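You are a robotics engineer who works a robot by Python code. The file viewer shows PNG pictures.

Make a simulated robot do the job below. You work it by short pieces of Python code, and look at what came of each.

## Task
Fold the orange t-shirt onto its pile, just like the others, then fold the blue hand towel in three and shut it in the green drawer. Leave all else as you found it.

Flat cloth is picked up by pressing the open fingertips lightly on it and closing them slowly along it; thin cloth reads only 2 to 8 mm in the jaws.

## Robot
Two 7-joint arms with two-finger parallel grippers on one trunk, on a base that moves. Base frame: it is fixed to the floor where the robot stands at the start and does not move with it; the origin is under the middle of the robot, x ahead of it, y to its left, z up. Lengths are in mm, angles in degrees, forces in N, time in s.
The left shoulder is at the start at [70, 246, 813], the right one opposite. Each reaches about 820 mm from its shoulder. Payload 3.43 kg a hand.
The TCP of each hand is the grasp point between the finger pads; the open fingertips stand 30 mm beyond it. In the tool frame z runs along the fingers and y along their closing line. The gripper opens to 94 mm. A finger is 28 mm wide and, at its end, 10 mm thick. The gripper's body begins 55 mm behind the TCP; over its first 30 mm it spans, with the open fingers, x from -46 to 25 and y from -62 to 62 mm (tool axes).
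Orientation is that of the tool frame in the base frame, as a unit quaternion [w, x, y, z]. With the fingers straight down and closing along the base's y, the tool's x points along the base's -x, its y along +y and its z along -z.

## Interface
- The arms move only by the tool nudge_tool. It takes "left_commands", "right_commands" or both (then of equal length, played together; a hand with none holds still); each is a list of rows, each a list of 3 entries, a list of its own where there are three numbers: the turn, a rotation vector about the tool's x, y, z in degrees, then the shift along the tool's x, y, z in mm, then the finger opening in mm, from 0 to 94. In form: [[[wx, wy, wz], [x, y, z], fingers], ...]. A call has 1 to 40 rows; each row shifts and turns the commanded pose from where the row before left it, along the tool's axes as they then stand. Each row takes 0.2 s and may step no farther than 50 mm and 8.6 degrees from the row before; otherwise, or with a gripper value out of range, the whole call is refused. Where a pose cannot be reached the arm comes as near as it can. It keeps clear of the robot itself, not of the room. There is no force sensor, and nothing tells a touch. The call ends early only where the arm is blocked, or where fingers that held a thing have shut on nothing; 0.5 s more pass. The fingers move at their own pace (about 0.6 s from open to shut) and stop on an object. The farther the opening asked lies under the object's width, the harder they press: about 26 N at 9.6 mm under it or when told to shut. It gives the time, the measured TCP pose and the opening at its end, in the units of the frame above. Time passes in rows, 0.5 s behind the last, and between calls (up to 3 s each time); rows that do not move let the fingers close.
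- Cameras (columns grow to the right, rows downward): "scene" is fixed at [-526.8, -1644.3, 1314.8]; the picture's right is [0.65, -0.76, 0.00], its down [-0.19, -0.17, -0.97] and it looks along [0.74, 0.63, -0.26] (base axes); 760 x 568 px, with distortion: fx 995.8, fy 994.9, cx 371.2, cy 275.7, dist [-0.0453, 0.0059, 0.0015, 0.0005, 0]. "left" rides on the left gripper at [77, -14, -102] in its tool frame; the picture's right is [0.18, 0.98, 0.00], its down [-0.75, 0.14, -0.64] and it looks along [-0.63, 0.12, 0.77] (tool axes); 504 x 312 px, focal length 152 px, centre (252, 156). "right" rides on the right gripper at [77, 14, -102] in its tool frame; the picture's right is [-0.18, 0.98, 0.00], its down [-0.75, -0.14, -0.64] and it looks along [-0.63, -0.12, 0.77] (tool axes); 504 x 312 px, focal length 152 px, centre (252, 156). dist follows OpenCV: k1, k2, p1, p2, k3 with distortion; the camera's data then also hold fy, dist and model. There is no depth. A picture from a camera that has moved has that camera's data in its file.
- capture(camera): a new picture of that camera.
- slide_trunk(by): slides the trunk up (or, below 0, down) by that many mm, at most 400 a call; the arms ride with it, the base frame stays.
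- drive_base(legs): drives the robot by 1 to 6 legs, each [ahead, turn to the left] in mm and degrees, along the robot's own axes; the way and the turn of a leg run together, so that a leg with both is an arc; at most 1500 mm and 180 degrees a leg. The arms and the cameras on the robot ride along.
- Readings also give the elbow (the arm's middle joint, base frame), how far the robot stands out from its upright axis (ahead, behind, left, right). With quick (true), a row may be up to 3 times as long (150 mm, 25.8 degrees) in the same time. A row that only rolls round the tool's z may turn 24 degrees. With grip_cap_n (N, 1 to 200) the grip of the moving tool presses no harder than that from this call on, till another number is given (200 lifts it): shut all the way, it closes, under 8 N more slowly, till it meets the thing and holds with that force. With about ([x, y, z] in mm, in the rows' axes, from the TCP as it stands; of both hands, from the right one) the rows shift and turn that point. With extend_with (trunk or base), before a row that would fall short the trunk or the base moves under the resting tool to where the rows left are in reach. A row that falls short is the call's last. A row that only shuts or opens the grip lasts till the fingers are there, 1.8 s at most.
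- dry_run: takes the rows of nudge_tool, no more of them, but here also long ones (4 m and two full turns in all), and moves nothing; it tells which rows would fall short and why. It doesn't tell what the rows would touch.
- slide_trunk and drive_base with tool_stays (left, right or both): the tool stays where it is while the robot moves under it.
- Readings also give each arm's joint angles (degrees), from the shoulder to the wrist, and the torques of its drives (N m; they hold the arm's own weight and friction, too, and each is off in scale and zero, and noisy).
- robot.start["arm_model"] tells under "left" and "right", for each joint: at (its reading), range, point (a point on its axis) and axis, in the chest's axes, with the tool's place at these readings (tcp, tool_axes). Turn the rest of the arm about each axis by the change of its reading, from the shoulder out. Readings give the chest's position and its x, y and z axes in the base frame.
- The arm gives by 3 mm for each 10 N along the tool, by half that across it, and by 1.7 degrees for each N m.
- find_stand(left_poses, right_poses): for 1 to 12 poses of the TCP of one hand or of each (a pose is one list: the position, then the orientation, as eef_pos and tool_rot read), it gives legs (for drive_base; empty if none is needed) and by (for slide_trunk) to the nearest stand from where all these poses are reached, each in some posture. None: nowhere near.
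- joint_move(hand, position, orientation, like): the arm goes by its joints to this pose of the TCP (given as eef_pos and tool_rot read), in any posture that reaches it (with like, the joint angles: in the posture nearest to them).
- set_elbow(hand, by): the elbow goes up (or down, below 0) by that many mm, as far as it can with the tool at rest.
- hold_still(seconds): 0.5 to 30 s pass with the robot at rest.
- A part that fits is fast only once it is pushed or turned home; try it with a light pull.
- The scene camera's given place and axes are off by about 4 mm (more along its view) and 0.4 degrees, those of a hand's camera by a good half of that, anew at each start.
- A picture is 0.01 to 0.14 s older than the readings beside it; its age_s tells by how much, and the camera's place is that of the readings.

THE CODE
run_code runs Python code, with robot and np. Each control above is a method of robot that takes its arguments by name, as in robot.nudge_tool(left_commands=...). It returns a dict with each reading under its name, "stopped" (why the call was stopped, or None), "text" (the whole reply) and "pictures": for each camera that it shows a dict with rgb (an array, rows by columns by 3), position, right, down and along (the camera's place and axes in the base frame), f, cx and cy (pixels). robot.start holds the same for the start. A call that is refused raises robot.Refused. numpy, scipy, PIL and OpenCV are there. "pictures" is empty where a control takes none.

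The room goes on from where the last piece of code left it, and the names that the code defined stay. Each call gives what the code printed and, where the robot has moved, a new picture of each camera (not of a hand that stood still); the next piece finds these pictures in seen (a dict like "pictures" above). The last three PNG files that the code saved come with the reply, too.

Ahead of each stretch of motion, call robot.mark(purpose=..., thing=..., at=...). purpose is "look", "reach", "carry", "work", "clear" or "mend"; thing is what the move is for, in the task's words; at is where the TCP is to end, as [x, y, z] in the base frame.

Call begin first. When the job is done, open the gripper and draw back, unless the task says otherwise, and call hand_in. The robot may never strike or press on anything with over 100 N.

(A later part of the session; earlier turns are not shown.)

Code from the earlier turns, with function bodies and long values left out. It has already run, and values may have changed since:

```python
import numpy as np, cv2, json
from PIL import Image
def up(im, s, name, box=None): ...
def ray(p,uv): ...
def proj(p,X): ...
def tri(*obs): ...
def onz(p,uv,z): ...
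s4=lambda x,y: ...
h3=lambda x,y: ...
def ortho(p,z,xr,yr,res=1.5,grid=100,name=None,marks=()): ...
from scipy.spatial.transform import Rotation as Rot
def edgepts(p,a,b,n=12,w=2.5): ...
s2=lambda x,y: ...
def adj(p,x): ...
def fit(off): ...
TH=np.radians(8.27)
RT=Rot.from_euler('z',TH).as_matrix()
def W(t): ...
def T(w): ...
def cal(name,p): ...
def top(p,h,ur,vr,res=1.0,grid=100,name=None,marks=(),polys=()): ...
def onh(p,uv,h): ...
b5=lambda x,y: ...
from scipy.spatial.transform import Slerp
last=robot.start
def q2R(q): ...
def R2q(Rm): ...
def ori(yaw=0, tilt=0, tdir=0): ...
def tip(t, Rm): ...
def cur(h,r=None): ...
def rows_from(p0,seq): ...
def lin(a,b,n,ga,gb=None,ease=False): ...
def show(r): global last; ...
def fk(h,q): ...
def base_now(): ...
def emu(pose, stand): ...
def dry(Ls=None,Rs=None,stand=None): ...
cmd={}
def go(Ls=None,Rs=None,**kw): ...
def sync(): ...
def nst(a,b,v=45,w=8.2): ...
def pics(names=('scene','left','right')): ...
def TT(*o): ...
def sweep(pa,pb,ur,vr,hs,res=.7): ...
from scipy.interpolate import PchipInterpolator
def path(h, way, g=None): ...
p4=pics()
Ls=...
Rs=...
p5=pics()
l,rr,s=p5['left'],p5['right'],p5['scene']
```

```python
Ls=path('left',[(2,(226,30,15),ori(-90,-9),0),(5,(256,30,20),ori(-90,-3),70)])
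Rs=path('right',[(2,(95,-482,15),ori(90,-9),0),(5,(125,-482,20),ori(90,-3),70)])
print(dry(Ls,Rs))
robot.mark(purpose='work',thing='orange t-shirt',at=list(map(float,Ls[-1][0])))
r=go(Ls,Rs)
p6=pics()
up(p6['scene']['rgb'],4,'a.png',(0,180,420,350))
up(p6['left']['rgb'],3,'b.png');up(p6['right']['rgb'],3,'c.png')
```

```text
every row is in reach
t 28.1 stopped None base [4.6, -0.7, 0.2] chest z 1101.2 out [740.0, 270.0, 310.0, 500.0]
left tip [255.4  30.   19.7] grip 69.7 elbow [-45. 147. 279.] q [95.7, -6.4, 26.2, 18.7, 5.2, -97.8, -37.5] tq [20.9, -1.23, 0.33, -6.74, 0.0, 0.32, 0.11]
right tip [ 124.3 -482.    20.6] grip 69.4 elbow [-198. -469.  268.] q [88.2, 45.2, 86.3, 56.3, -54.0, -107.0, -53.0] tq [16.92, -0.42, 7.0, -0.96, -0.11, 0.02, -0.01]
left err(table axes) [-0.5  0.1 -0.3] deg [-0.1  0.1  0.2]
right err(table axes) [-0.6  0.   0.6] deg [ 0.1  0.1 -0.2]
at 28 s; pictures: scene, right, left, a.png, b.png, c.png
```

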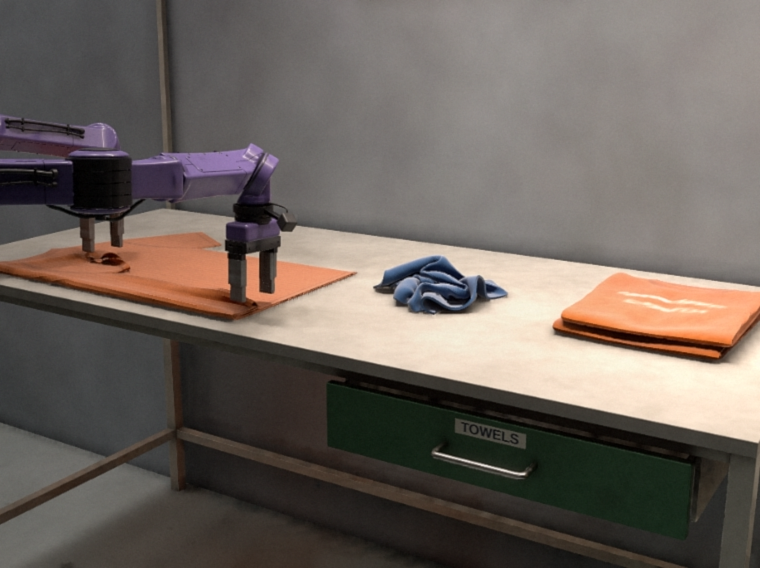

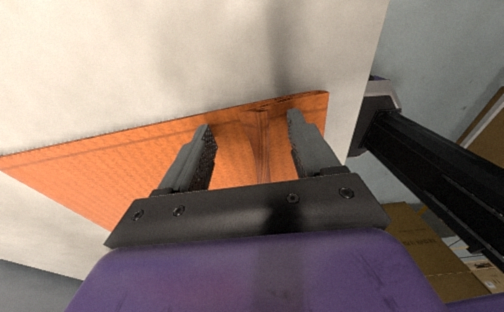

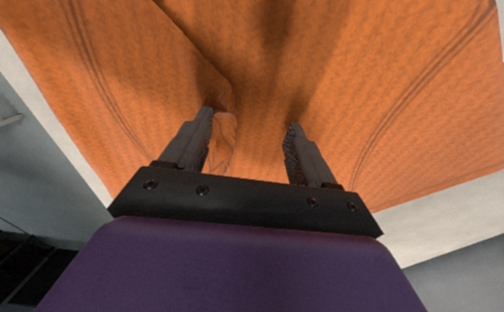

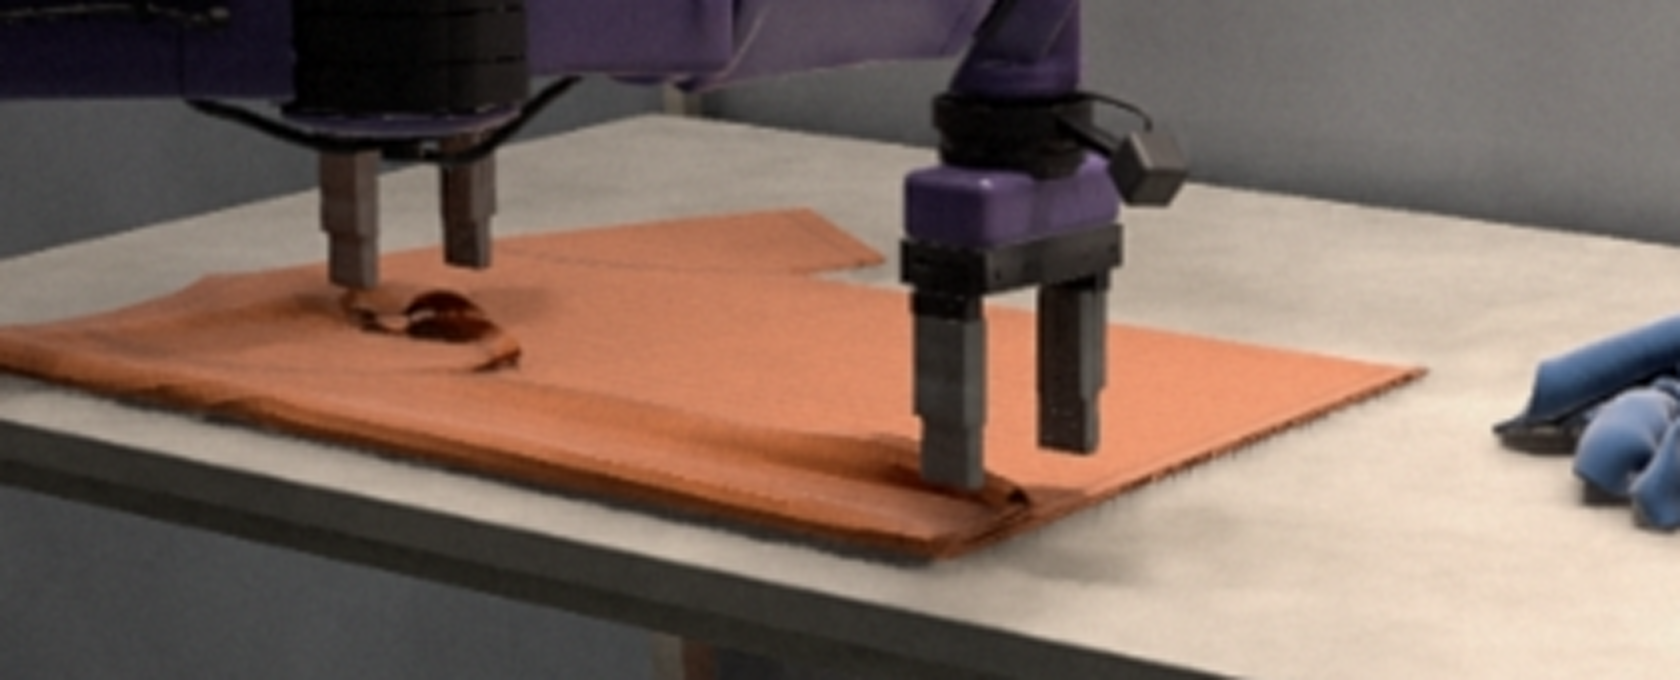

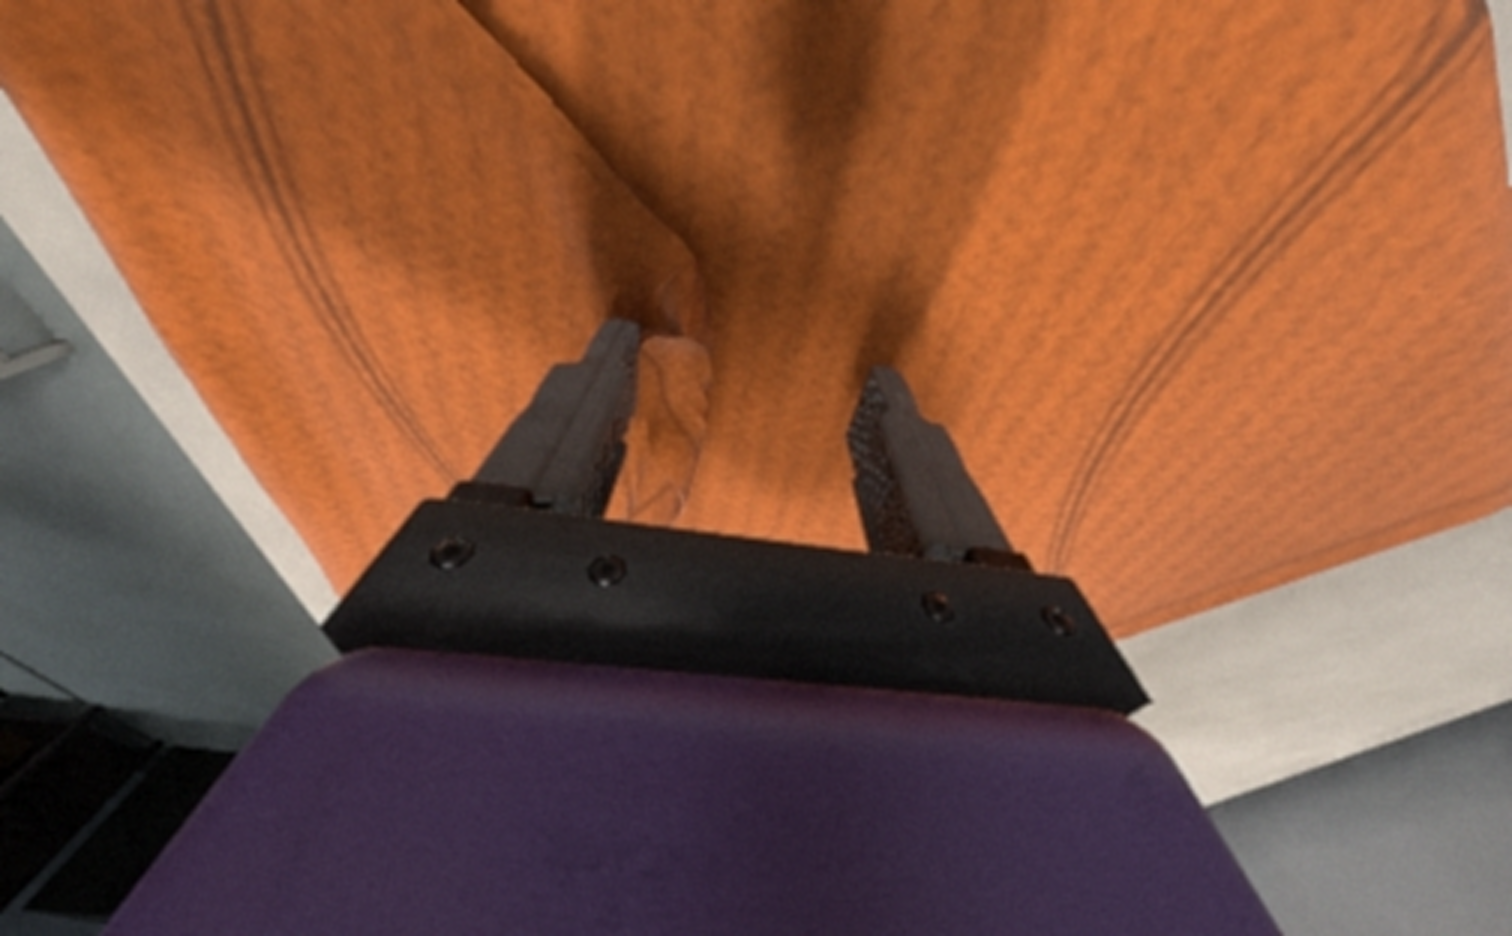

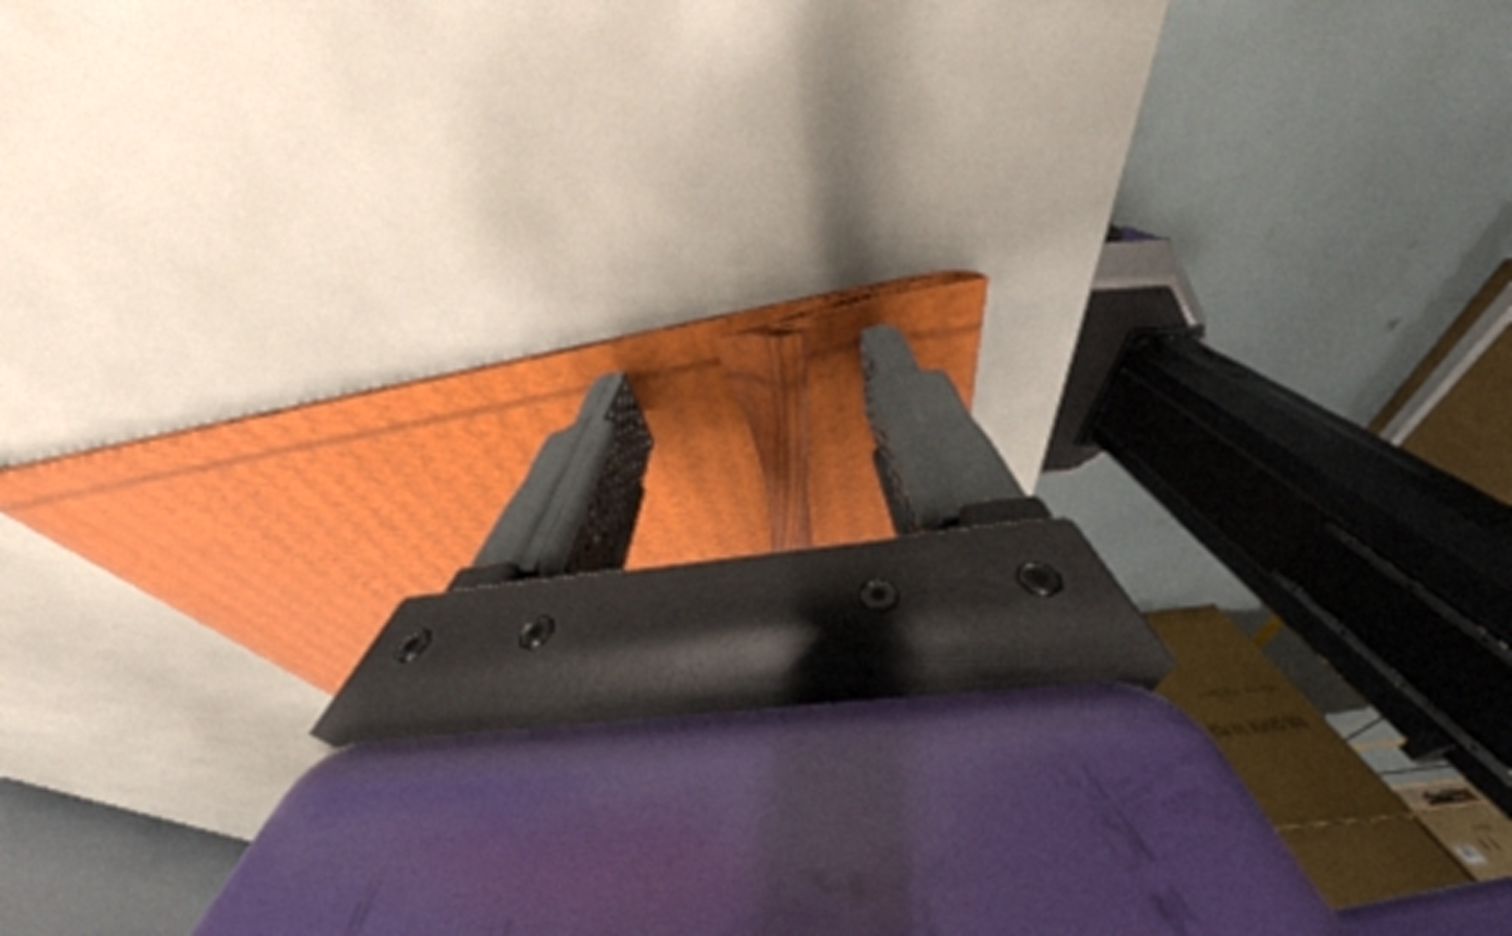

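```python
import re
def short(txt):
    out={}
    for h in('left','right'):
        m=re.search(h+r' hand would fall short: row ([\d, ]+)\(row \d+: ([^;]+);',txt)
        if m: out[h[0]]=([int(x) for x in m.group(1).split(',')],m.group(2)[:28])
    return out
for cz in(1103,1230):
  for D in(150,220,300):
    for hd in(10,-10,-30,-50):
        st=(-D,0,hd,cz)
        v0=-150+ (hd+10)*6
        res=[]
        for sg in(1,-1):
            vs=[v0+sg*40*i for i in range(12)]
            s=short(dry([tip((300,v,10),ori(0)) for v in vs],[tip((78,v,10),ori(0)) for v in vs],st))
            bad=sorted(set(sum([x[0] for x in s.values()],[])))
            res.append((vs[bad[0]-1] if bad else None,{k:(x[0][0],x[1]) for k,x in s.items()}))
        print(cz,D,hd,'from',v0,res)
```

```text
1103 150 10 from -30 [(-30, {'r': (1, 'joint 4 at its end (1 is at ')}), (-30, {'l': (4, 'joint 2 at its end (1 is at '), 'r': (1, 'joint 4 at its end (1 is at ')})]
1103 150 -10 from -150 [(-150, {'r': (1, 'joint 4 at its end (1 is at ')}), (-150, {'l': (4, 'joint 2 at its end (1 is at '), 'r': (1, 'joint 4 at its end (1 is at ')})]
1103 150 -30 from -270 [(-30, {'r': (7, 'the arm would meet the robot')}), (-390, {'l': (4, 'joint 2 at its end (1 is at ')})]
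1103 150 -50 from -390 [(-70, {'l': (11, 'joint 4 at its end (1 is at '), 'r': (9, 'the arm would meet the robot')}), (-510, {'l': (4, 'the arm is stretched'), 'r': (10, 'the arm is stretched')})]
1103 220 10 from -30 [(290, {'r': (9, 'the arm would meet the robot')}), (-110, {'l': (3, 'joint 2 at its end (1 is at '), 'r': (3, 'joint 4 at its end (1 is at ')})]
1103 220 -10 from -150 [(210, {'r': (10, 'the arm would meet the robot')}), (-270, {'l': (4, 'joint 2 at its end (1 is at ')})]
1103 220 -30 from -270 [(90, {'r': (10, 'the arm would meet the robot')}), (-350, {'l': (3, 'joint 2 at its end (1 is at ')})]
1103 220 -50 from -390 [(-30, {'r': (10, 'the arm would meet the robot')}), (-470, {'l': (3, 'the arm is stretched'), 'r': (8, 'the arm is stretched')})]
1103 300 10 from -30 [(-30, {'l': (1, 'joint 2 at its end (1 is at '), 'r': (9, 'joint 2 at its end (1 is at ')}), (-30, {'l': (1, 'joint 2 at its end (1 is at ')})]
1103 300 -10 from -150 [(170, {'r': (9, 'joint 2 at its end (1 is at ')}), (-190, {'l': (2, 'joint 2 at its end (1 is at ')})]
1103 300 -30 from -270 [(90, {'r': (10, 'joint 2 at its end (1 is at ')}), (-310, {'l': (2, 'the arm is stretched'), 'r': (12, 'the arm is stretched')})]
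1103 300 -50 from -390 [(-70, {'r': (9, 'the arm would meet the robot')}), (-430, {'l': (2, 'the arm is stretched'), 'r': (6, 'the arm is stretched')})]
1230 150 10 from -30 [(290, {'r': (9, 'the arm would meet the robot')}), (-110, {'l': (3, 'the arm would meet the robot'), 'r': (3, 'joint 4 at its end (1 is at ')})]
1230 150 -10 from -150 [(170, {'r': (9, 'the arm would meet the robot')}), (-270, {'l': (4, 'joint 2 at its end (1 is at ')})]
1230 150 -30 from -270 [(50, {'r': (9, 'the arm would meet the robot')}), (-390, {'l': (4, 'joint 2 at its end (1 is at ')})]
1230 150 -50 from -390 [(-30, {'r': (10, 'the arm would meet the robot')}), (-470, {'l': (3, 'the arm is stretched'), 'r': (9, 'the arm is stretched')})]
1230 220 10 from -30 [(290, {'r': (9, 'the arm would meet the robot')}), (-70, {'l': (2, 'joint 2 at its end (1 is at ')})]
1230 220 -10 from -150 [(170, {'r': (9, 'the arm would meet the robot')}), (-230, {'l': (3, 'the arm would meet the robot')})]
1230 220 -30 from -270 [(90, {'r': (10, 'the arm would meet the robot')}), (-350, {'l': (3, 'joint 2 at its end (1 is at ')})]
1230 220 -50 from -390 [(-30, {'r': (10, 'the arm would meet the robot')}), (-430, {'l': (2, 'the arm is stretched'), 'r': (7, 'the arm is stretched')})]
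1230 300 10 from -30 [(-30, {'l': (1, 'joint 2 at its end (1 is at '), 'r': (9, 'the arm would meet the robot')}), (-30, {'l': (1, 'joint 2 at its end (1 is at ')})]
1230 300 -10 from -150 [(-150, {'l': (1, 'the arm is stretched'), 'r': (9, 'the arm would meet the robot')}), (-150, {'l': (1, 'the arm is stretched')})]
1230 300 -30 from -270 [(-270, {'l': (1, 'the arm is stretched'), 'r': (9, 'the arm would meet the robot')}), (-270, {'l': (1, 'the arm is stretched'), 'r': (11, 'the arm is stretched')})]
1230 300 -50 from -390 [(-390, {'l': (1, 'the arm is stretched'), 'r': (8, 'the arm would meet the robot')}), (-390, {'l': (1, 'the arm is stretched'), 'r': (4, 'the arm is stretched')})]
at 28 s; pictures: scene
```

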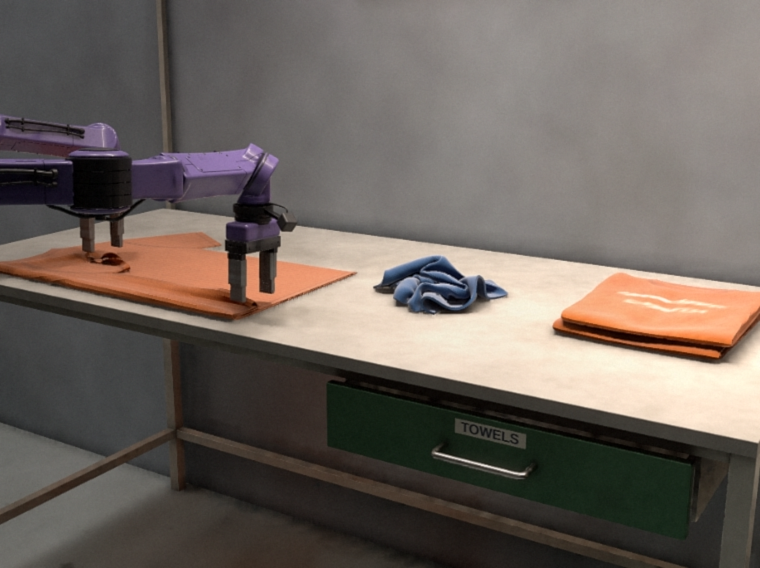

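```python
tgt=tip((523,35,45),ori(-90))
robot.mark(purpose='reach',thing='orange t-shirt',at=list(map(float,tgt[0])))
r=robot.drive_base(legs=[[250,0]],tool_stays='both');show(r);print(r['text'][:200]);sync()
def stand():
    x,y,hd=last['robot x, y, heading'];t=T([x,y,0]);return (round(t[0],1),round(t[1],1),round(hd-np.degrees(TH),1),last['chest position'][2])
print(stand())
p7=pics()
up(p7['scene']['rgb'],4,'a.png',(0,180,420,350))
A=top(p7['left'],8,(20,420),(-120,180),res=.5,grid=50);B=top(p7['right'],8,(0,400),(-560,-260),res=.5,grid=50)
Image.fromarray(np.hstack([A,B])).save('b.png')
```

```text
t 33.8 stopped None base [246.2, -1.2, 0.1] chest z 1102.2 out [500.0, 270.0, 320.0, 600.0]
left tip [252.1  33.   19.9] grip 69.7 elbow [110. 184. 498.] q [144.4, 4.5, 22.1, 115.8, -13.7, -43.2, -33.5] tq [13.61, 1.07, 1.75, -3.77, 0.13, 0.2, 0.19]
right tip [ 122.5 -478.9   20.4] grip 69.4 elbow [-185. -577.  274.] q [91.1, 94.9, 82.1, 124.9, -59.3, -105.7, -34.6] tq [6.32, -0.13, 7.68, 0.38, 0.07, -0.09, 0.03]
clock: 33.8
left_eef_pos: [669.8, 130.8, 873.9]
left_tool_rot: [-0.016, 0.652, 0.758, -0.02]
left_grip_width: 69.7
left_joint angles: [144.4, 4.5, 22.1, 115.8, -13.7, -43.2, -33.5]
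left_joint torques:
(np.float64(-184.5), np.float64(-36.6), np.float64(-8.2), 1102.2)
at 34 s; pictures: scene, left, a.png, b.png
```

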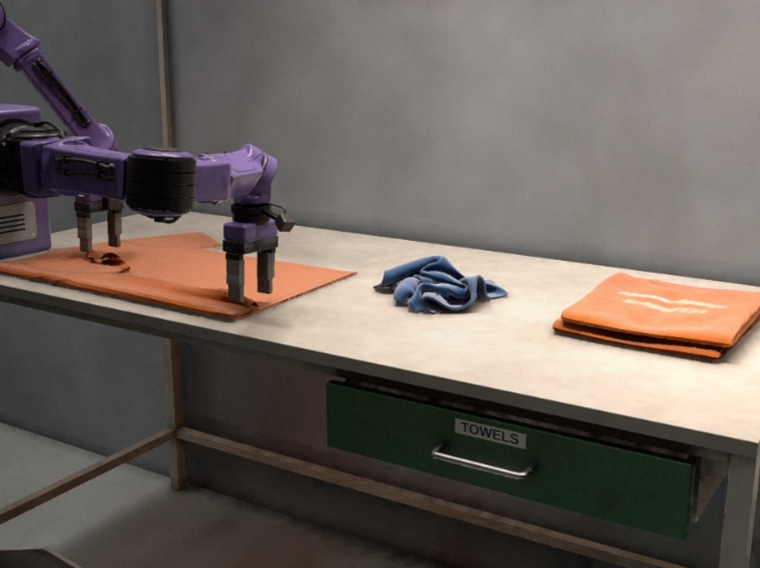

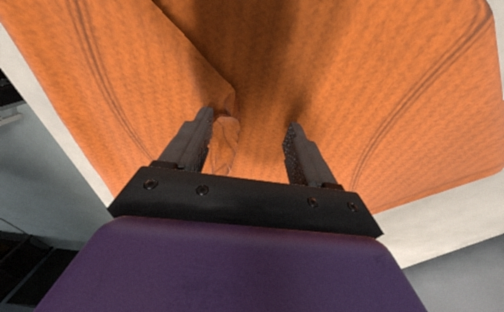

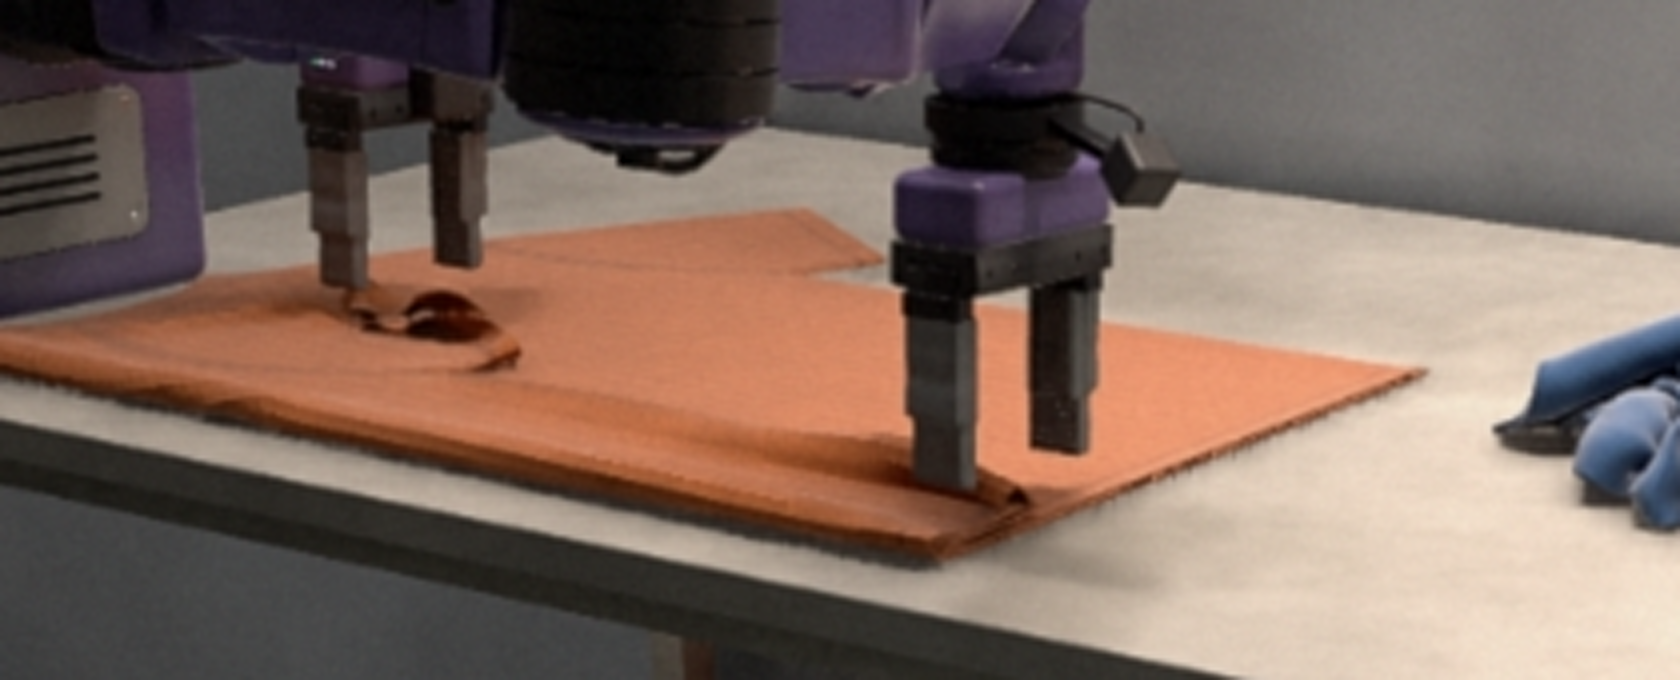

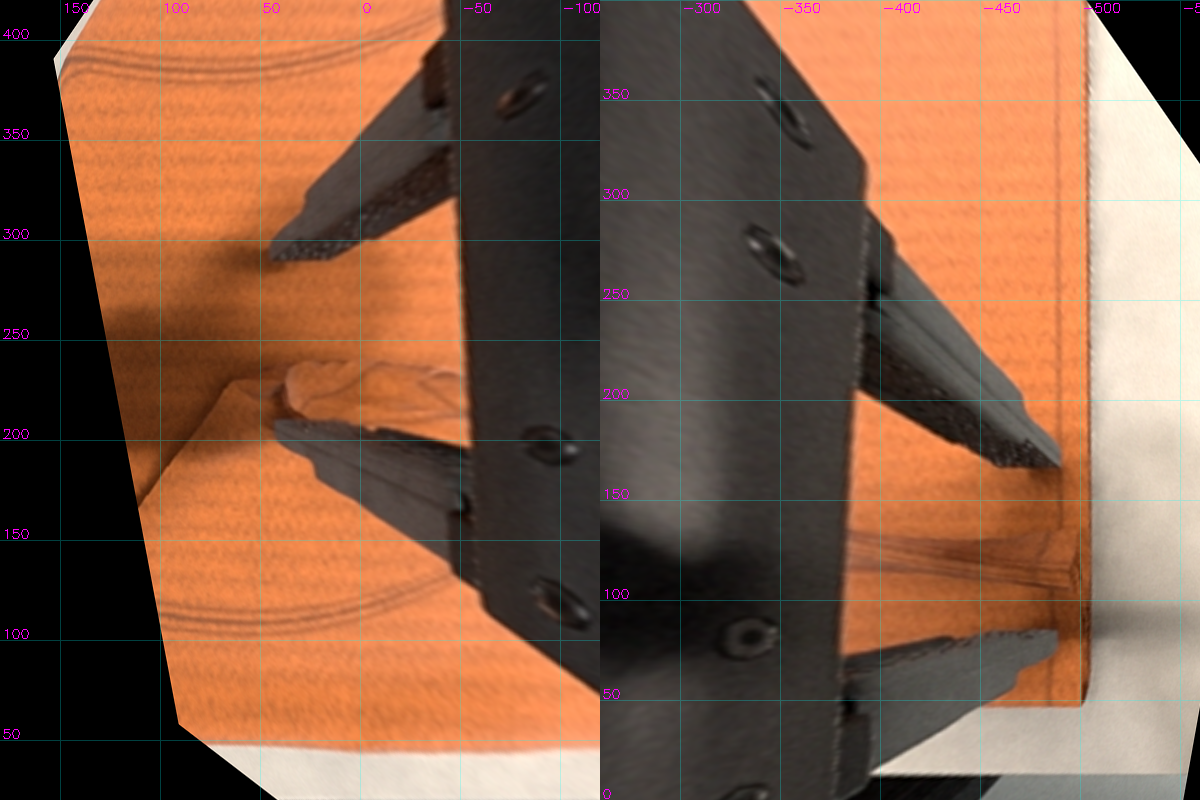

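```python
Ls=path('left',[(2,(236,22,10),ori(-90)),(7,(335,22,9),ori(-90)),(8,(360,25,22),ori(-90))])
Rs=path('right',[(2,(127,-482,10),ori(90)),(7,(215,-482,8),ori(90)),(8,(240,-482,22),ori(90))])
print(dry(Ls,Rs))
robot.mark(purpose='work',thing='orange t-shirt',at=list(map(float,Ls[-1][0])))
r=go(Ls,Rs)
p8=pics()
up(p8['scene']['rgb'],4,'a.png',(0,180,420,350))
A=top(p8['left'],6,(20,620),(-120,180),res=.6,grid=50);B=top(p8['right'],6,(0,600),(-560,-260),res=.6,grid=50)
Image.fromarray(np.hstack([A,B])).save('b.png')
```

```text
every row is in reach
t 36.0 stopped None base [246.2, -1.2, 0.1] chest z 1102.2 out [590.0, 270.0, 320.0, 580.0]
left tip [359.2  24.8  21.9] grip 69.7 elbow [151. 178. 454.] q [132.7, 4.2, 21.5, 92.4, -11.3, -54.1, -37.4] tq [16.8, -0.03, 1.69, -5.23, 0.0, 0.36, 0.19]
right tip [ 239.3 -482.2   22.2] grip 69.4 elbow [ -81. -572.  280.] q [93.8, 74.2, 79.9, 103.0, -59.3, -100.8, -38.1] tq [11.48, -1.61, 8.57, -0.5, -0.12, 0.09, 0.01]
left err(table axes) [-0.6 -0.2 -0.1] deg [ 0.   0.3 -0.2]
right err(table axes) [-0.6 -0.2  0.2] deg [-0.1  0.1  0. ]
at 36 s; pictures: scene, right, left, a.png, b.png
```

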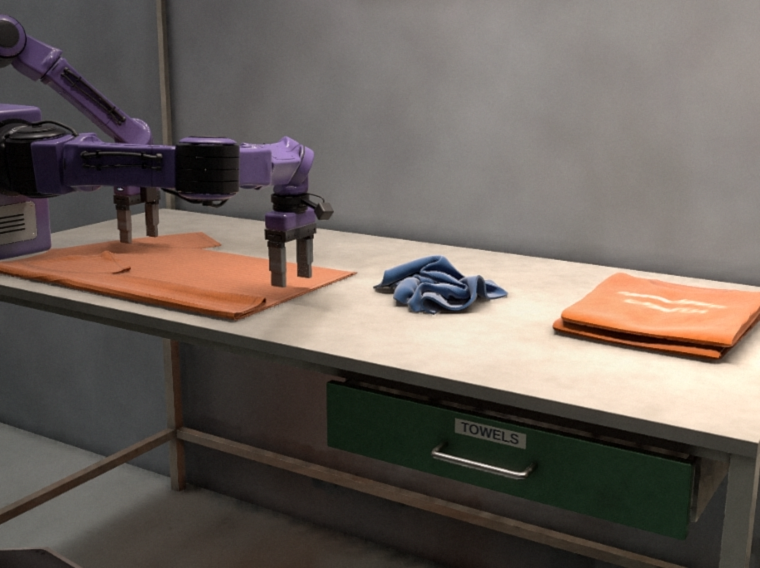

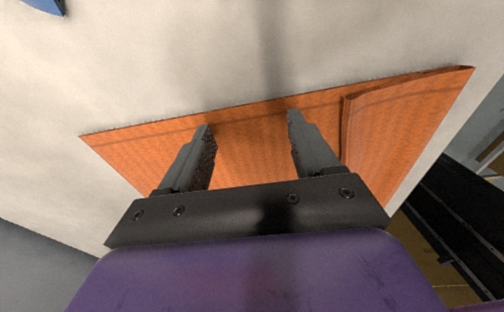

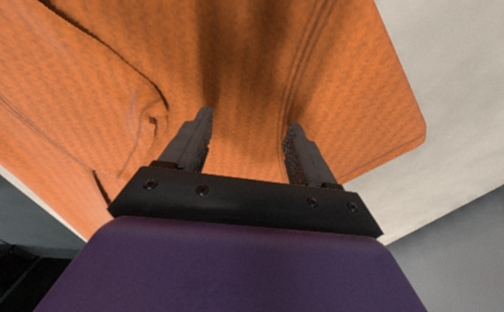

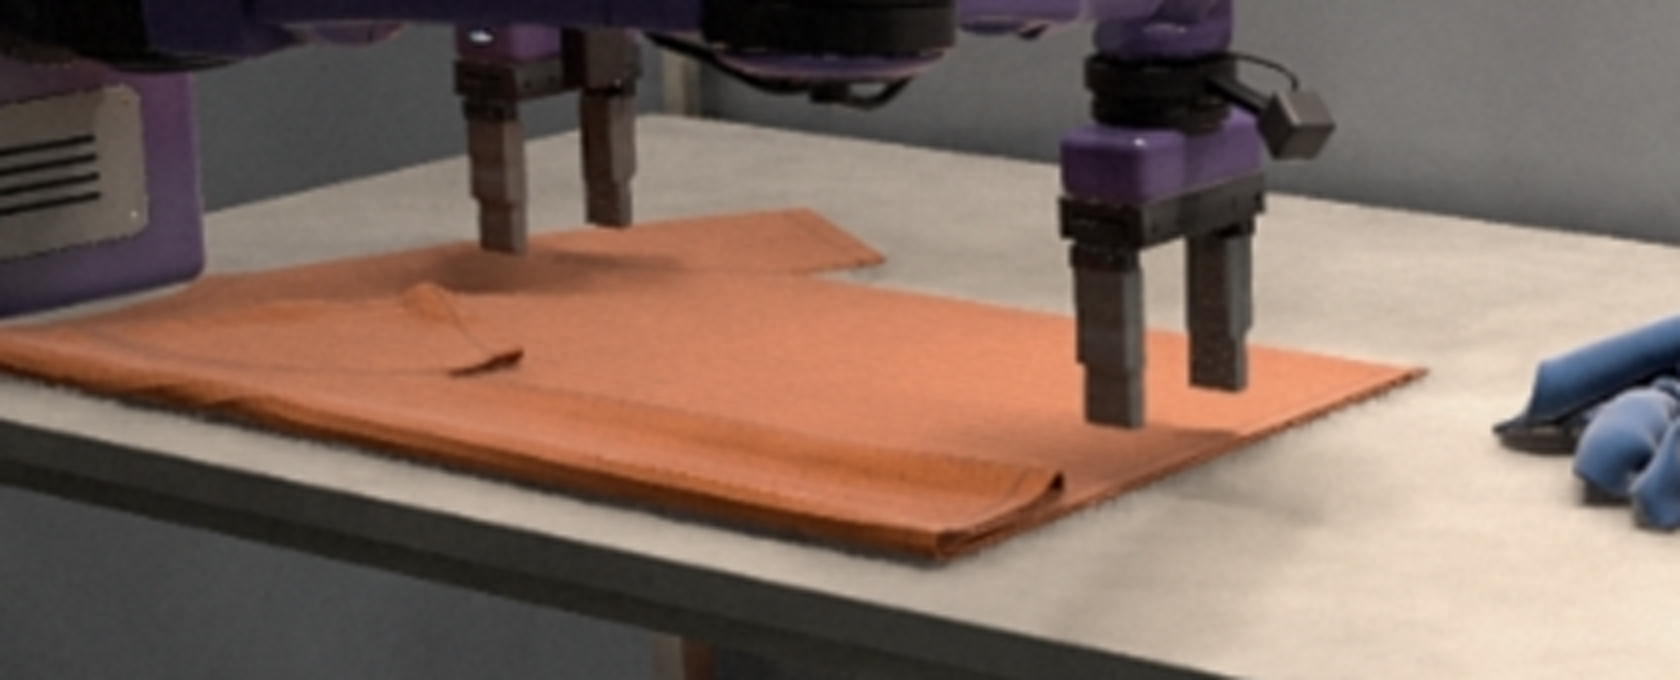

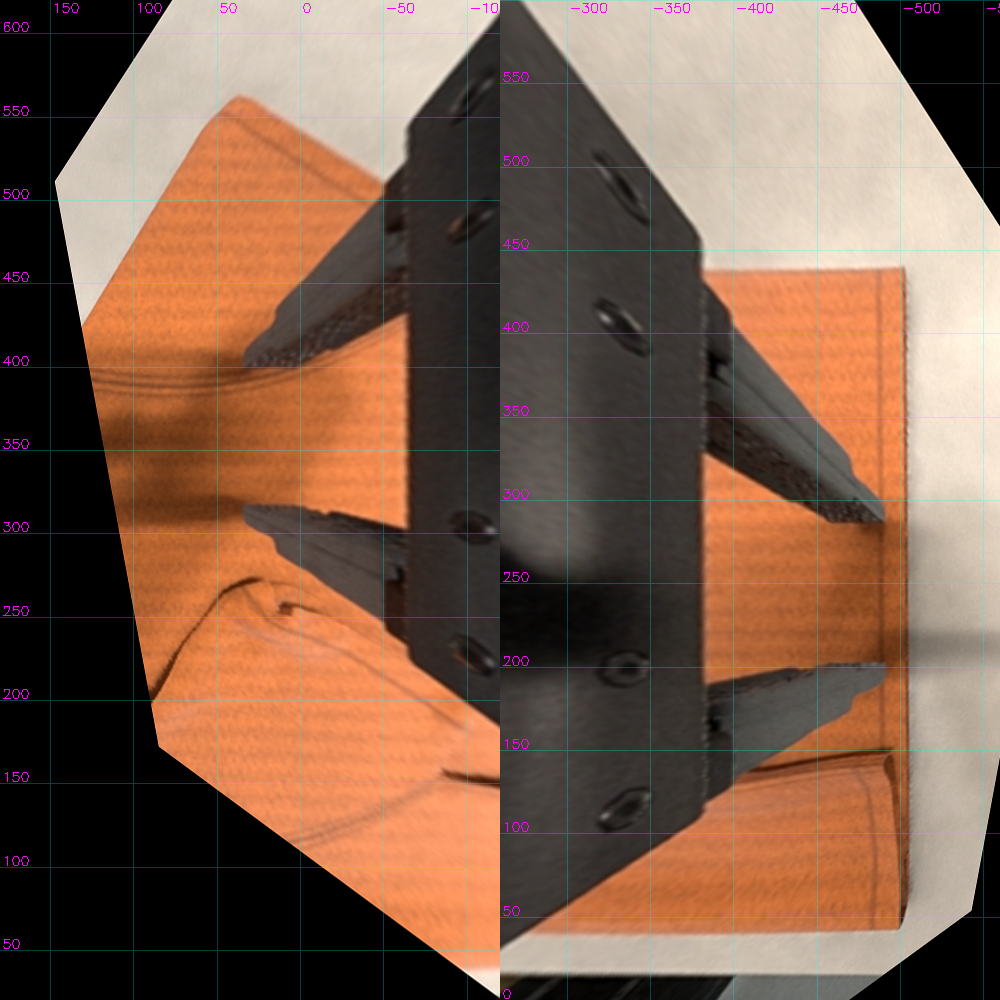

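```python
def lowtip(t,Rm,w):
    # fingertip-centre coords such that the lowest edge of the lower finger is at t
    y=RT.T@Rm[:,1]; y=y if y[2]<0 else -y
    return np.array(t,float)-y*(w/2+10)
Ls=path('left',[(5,(505,30,24),ori(-90),46),(7,(527,30,8),ori(-90)),(9,(527,30,-4),ori(-90))])
Rs=path('right',[(5,(390,-484,24),ori(90),46),(7,(410,-484,8),ori(90)),(9,(410,-484,-4),ori(90))])
print(dry(Ls,Rs))
L2=[tip(t,ori(-90,k)) for t,k in[((527,30,0),0),((440,30,115),0),((318,30,150),0),((200,30,100),0),((123,30,22),-5)]]+[tip(lowtip((130,26,16),ori(-90,-20),55),ori(-90,-20)),tip(lowtip((60,26,16),ori(-90,-35),55),ori(-90,-35))]
R2=[tip(t,ori(90,k)) for t,k in[((410,-484,0),0),((360,-484,40),0),((318,-484,55),0),((270,-484,40),0),((240,-484,15),-5)]]+[tip(lowtip((250,-484,9),ori(90,-20),55),ori(90,-20)),tip(lowtip((180,-484,8),ori(90,-30),55),ori(90,-30))]
print(dry(L2,R2))
```

```text
left hand would fall short: row 7 (row 7: the arm is stretched; short by 8.0 mm and 0.0 degrees; no clear posture reaches the last pose from here; it does with the base 100.0 mm ahead and 0.0 to the left; it does with the tool turned by [4.0, -30.0, 0.0] degrees about the base axes; with extend_with the robot looks for a place from which the rows are in reach)
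left hand would fall short: row 1 (row 1: the arm is stretched; short by 6.0 mm and 0.0 degrees; another posture of the arm reaches the last pose; with extend_with the robot looks for a place from which the rows are in reach)
at 36 s; pictures: scene
```

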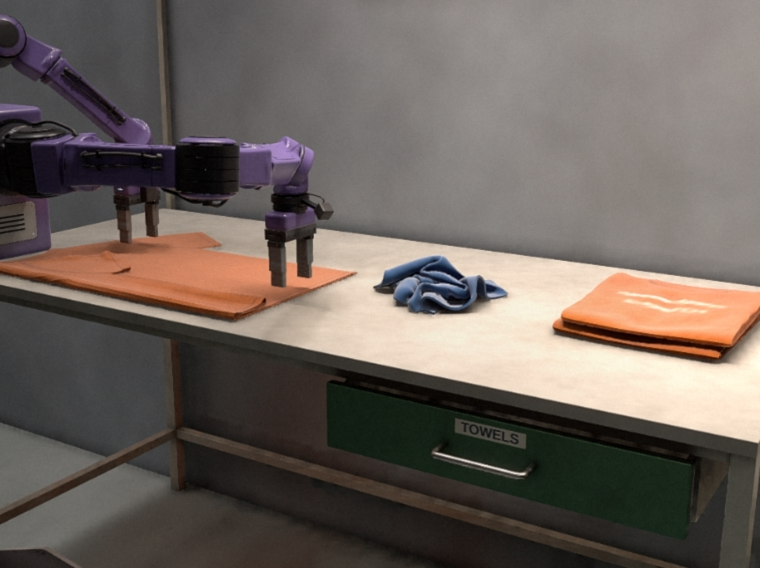

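```python
Ls=path('left',[(5,(495,34,24),ori(-90),46),(7,(513,35,8),ori(-90)),(9,(513,35,-4),ori(-90))])
Rs=path('right',[(5,(390,-484,24),ori(90),46),(7,(410,-484,8),ori(90)),(9,(410,-484,-4),ori(90))])
t=dry(Ls,Rs);print(t)
if t.startswith('every'):
    robot.mark(purpose='reach',thing='orange t-shirt',at=list(map(float,Ls[-1][0])))
    r=go(Ls,Rs)
```

```text
every row is in reach
t 38.4 stopped None base [246.2, -1.2, 0.1] chest z 1099.1 out [740.0, 270.0, 310.0, 470.0]
left tip [512.9  34.6  -1.4] grip 45.6 elbow [204. 141. 292.] q [98.6, -1.2, 24.5, 28.5, 0.0, -86.5, -43.9] tq [18.06, -0.34, 0.12, -4.38, -0.05, 0.19, 0.2]
right tip [ 409.4 -484.    -1.7] grip 45.4 elbow [  78. -470.  261.] q [87.7, 36.3, 82.2, 47.2, -54.9, -98.9, -57.0] tq [16.12, -0.71, 4.87, -0.97, 0.16, -0.04, 0.08]
left err(table axes) [-0.1 -0.4  2.6] deg [ 0.   0.  -0.2]
right err(table axes) [-0.5  0.   2.3] deg [-0.1  0.1  0. ]
at 39 s; pictures: scene, right, left
```

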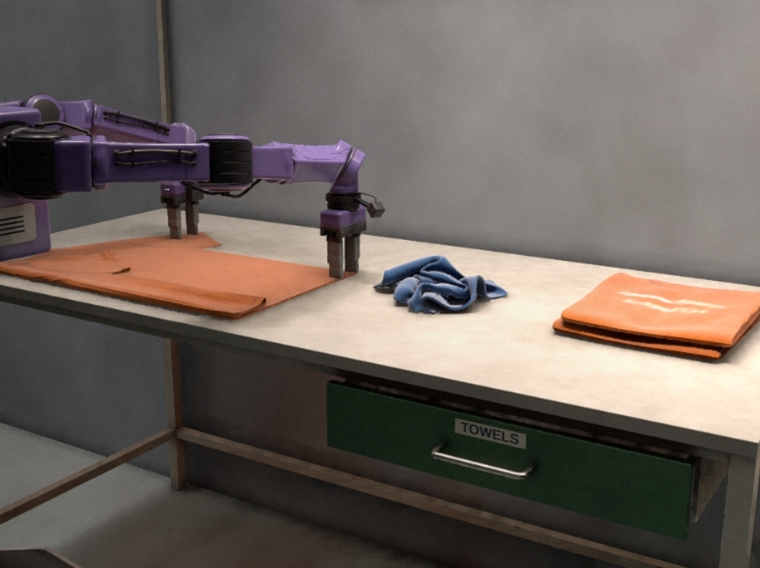

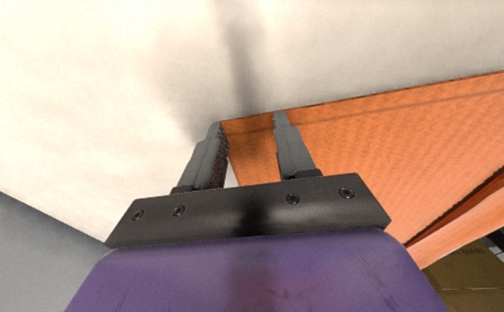

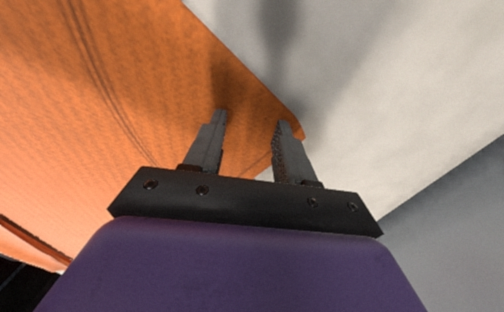

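```python
a=tip((494,35,-4),ori(-90));b=tip((391,-484,-4),ori(90))
robot.mark(purpose='work',thing='orange t-shirt',at=list(map(float,a[0])))
r=go(lin(cmd['left'],a,7,46,0)+lin(a,a,1,0),lin(cmd['right'],b,7,46,0)+lin(b,b,1,0))
p9=pics()
Image.fromarray(np.hstack([cv2.resize(p9[c]['rgb'][60:190,190:320].copy(),None,fx=5,fy=5,interpolation=cv2.INTER_CUBIC) for c in('left','right')])).save('a.png')
```

```text
t 40.6 stopped None base [246.2, -1.2, 0.2] chest z 1099.0 out [720.0, 270.0, 310.0, 480.0]
left tip [494.4  34.8  -1.3] grip 3.8 elbow [202. 154. 331.] q [106.4, 1.3, 23.1, 44.1, -2.8, -77.5, -43.9] tq [17.41, -0.34, 0.8, -4.04, 0.13, 0.07, 0.21]
right tip [ 391.8 -483.9   -1.6] grip 4.6 elbow [  60. -490.  265.] q [88.8, 41.7, 81.0, 56.2, -55.5, -97.6, -54.2] tq [14.59, 0.68, 4.95, -0.62, 0.07, -0.15, 0.09]
left err(table axes) [ 0.3 -0.1  2.7] deg [-0.2 -0.1 -0.1]
right err(table axes) [0.7 0.1 2.4] deg [-0.  -0.2  0.2]
at 41 s; pictures: scene, right, left, a.png
```

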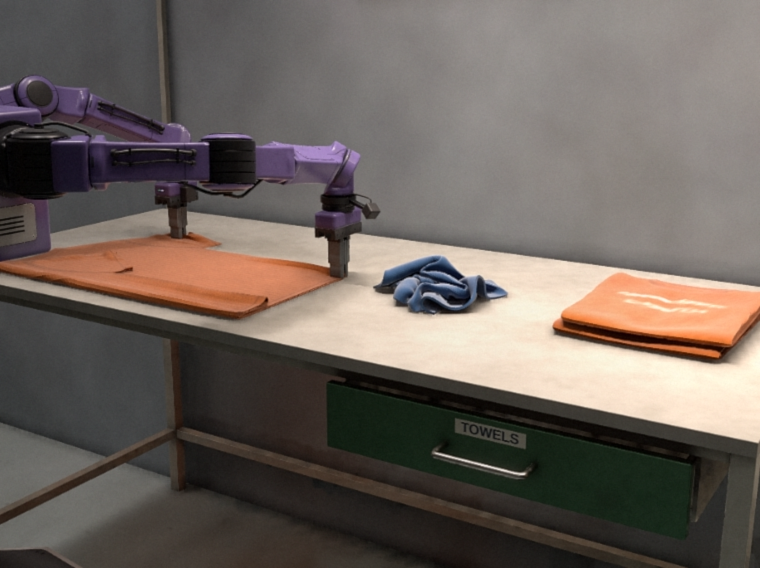

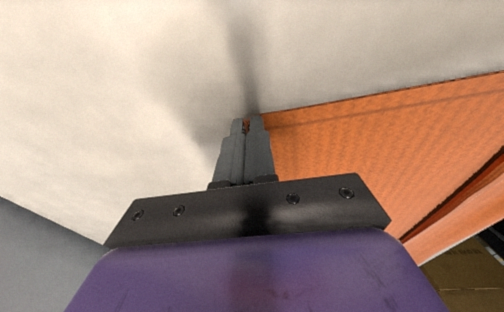

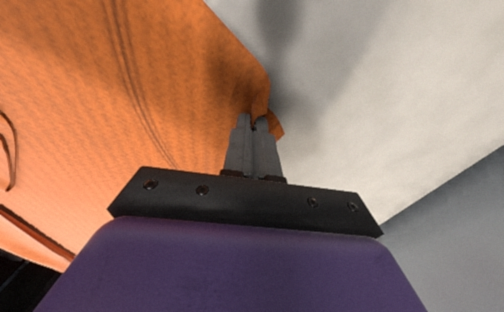

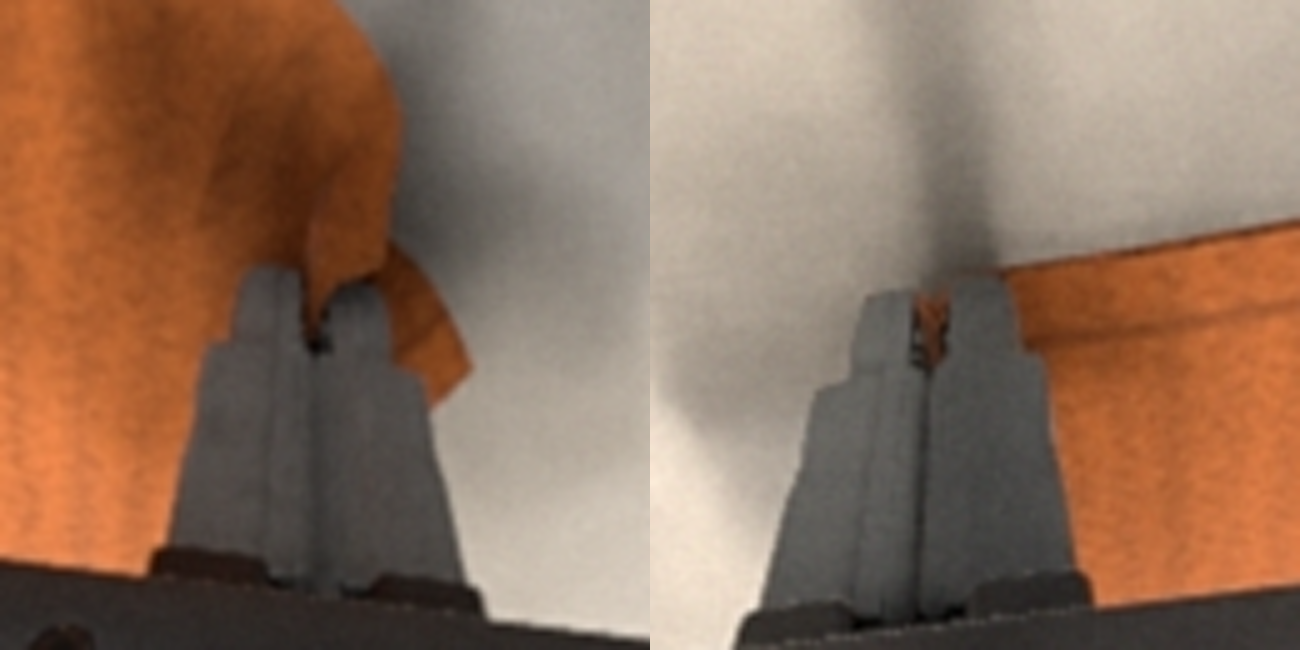

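```python
Ls=path('left',[(2,(478,35,30),ori(-90)),(5,(415,35,105),ori(-90)),(8,(320,35,142),ori(-90)),(11,(222,35,108),ori(-90)),(14,(160,35,52),ori(-90,-3)),(16,(143,35,24),ori(-90,-6))])
Rs=path('right',[(2,(386,-484,14),ori(90)),(5,(360,-484,44),ori(90)),(8,(320,-484,58),ori(90)),(11,(280,-484,47),ori(90)),(14,(254,-484,27),ori(90,-3)),(16,(246,-484,15),ori(90,-6))])
t=dry(Ls,Rs);print(t)
if t.startswith('every'):
    robot.mark(purpose='work',thing='orange t-shirt',at=list(map(float,Ls[-1][0])))
    r=go(Ls,Rs)
    p10=pics()
    up(p10['scene']['rgb'],4,'a.png',(0,180,420,350))
    A=top(p10['left'],9,(0,400),(-200,200),res=.6,grid=50);B=top(p10['right'],8,(0,400),(-560,-160),res=.6,grid=50)
    Image.fromarray(np.hstack([A,B])).save('b.png')
    top(p10['scene'],10,(-50,450),(-600,300),name='c.png',grid=50,res=.7);
```

```text
every row is in reach
t 44.6 stopped None base [246.2, -1.2, 0.1] chest z 1102.6 out [570.0, 270.0, 320.0, 570.0]
left tip [143.   34.9  23.8] grip 3.8 elbow [ 68. 184. 528.] q [154.3, 3.7, 27.5, 134.8, -13.9, -35.2, -28.3] tq [9.3, 0.91, 0.71, -2.76, 0.14, 0.16, 0.18]
right tip [ 245.5 -483.9   15.3] grip 4.6 elbow [ -54. -564.  281.] q [93.8, 68.5, 78.4, 95.7, -53.7, -106.2, -37.6] tq [11.74, -0.8, 8.29, -0.29, -0.04, -0.04, 0.04]
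left err(table axes) [-0.1  0.  -0.1] deg [-0.2 -0.3 -0.2]
right err(table axes) [-0.4  0.1  0.3] deg [-0.   0.2  0. ]
at 45 s; pictures: scene, right, left, a.png, b.png, c.png
```

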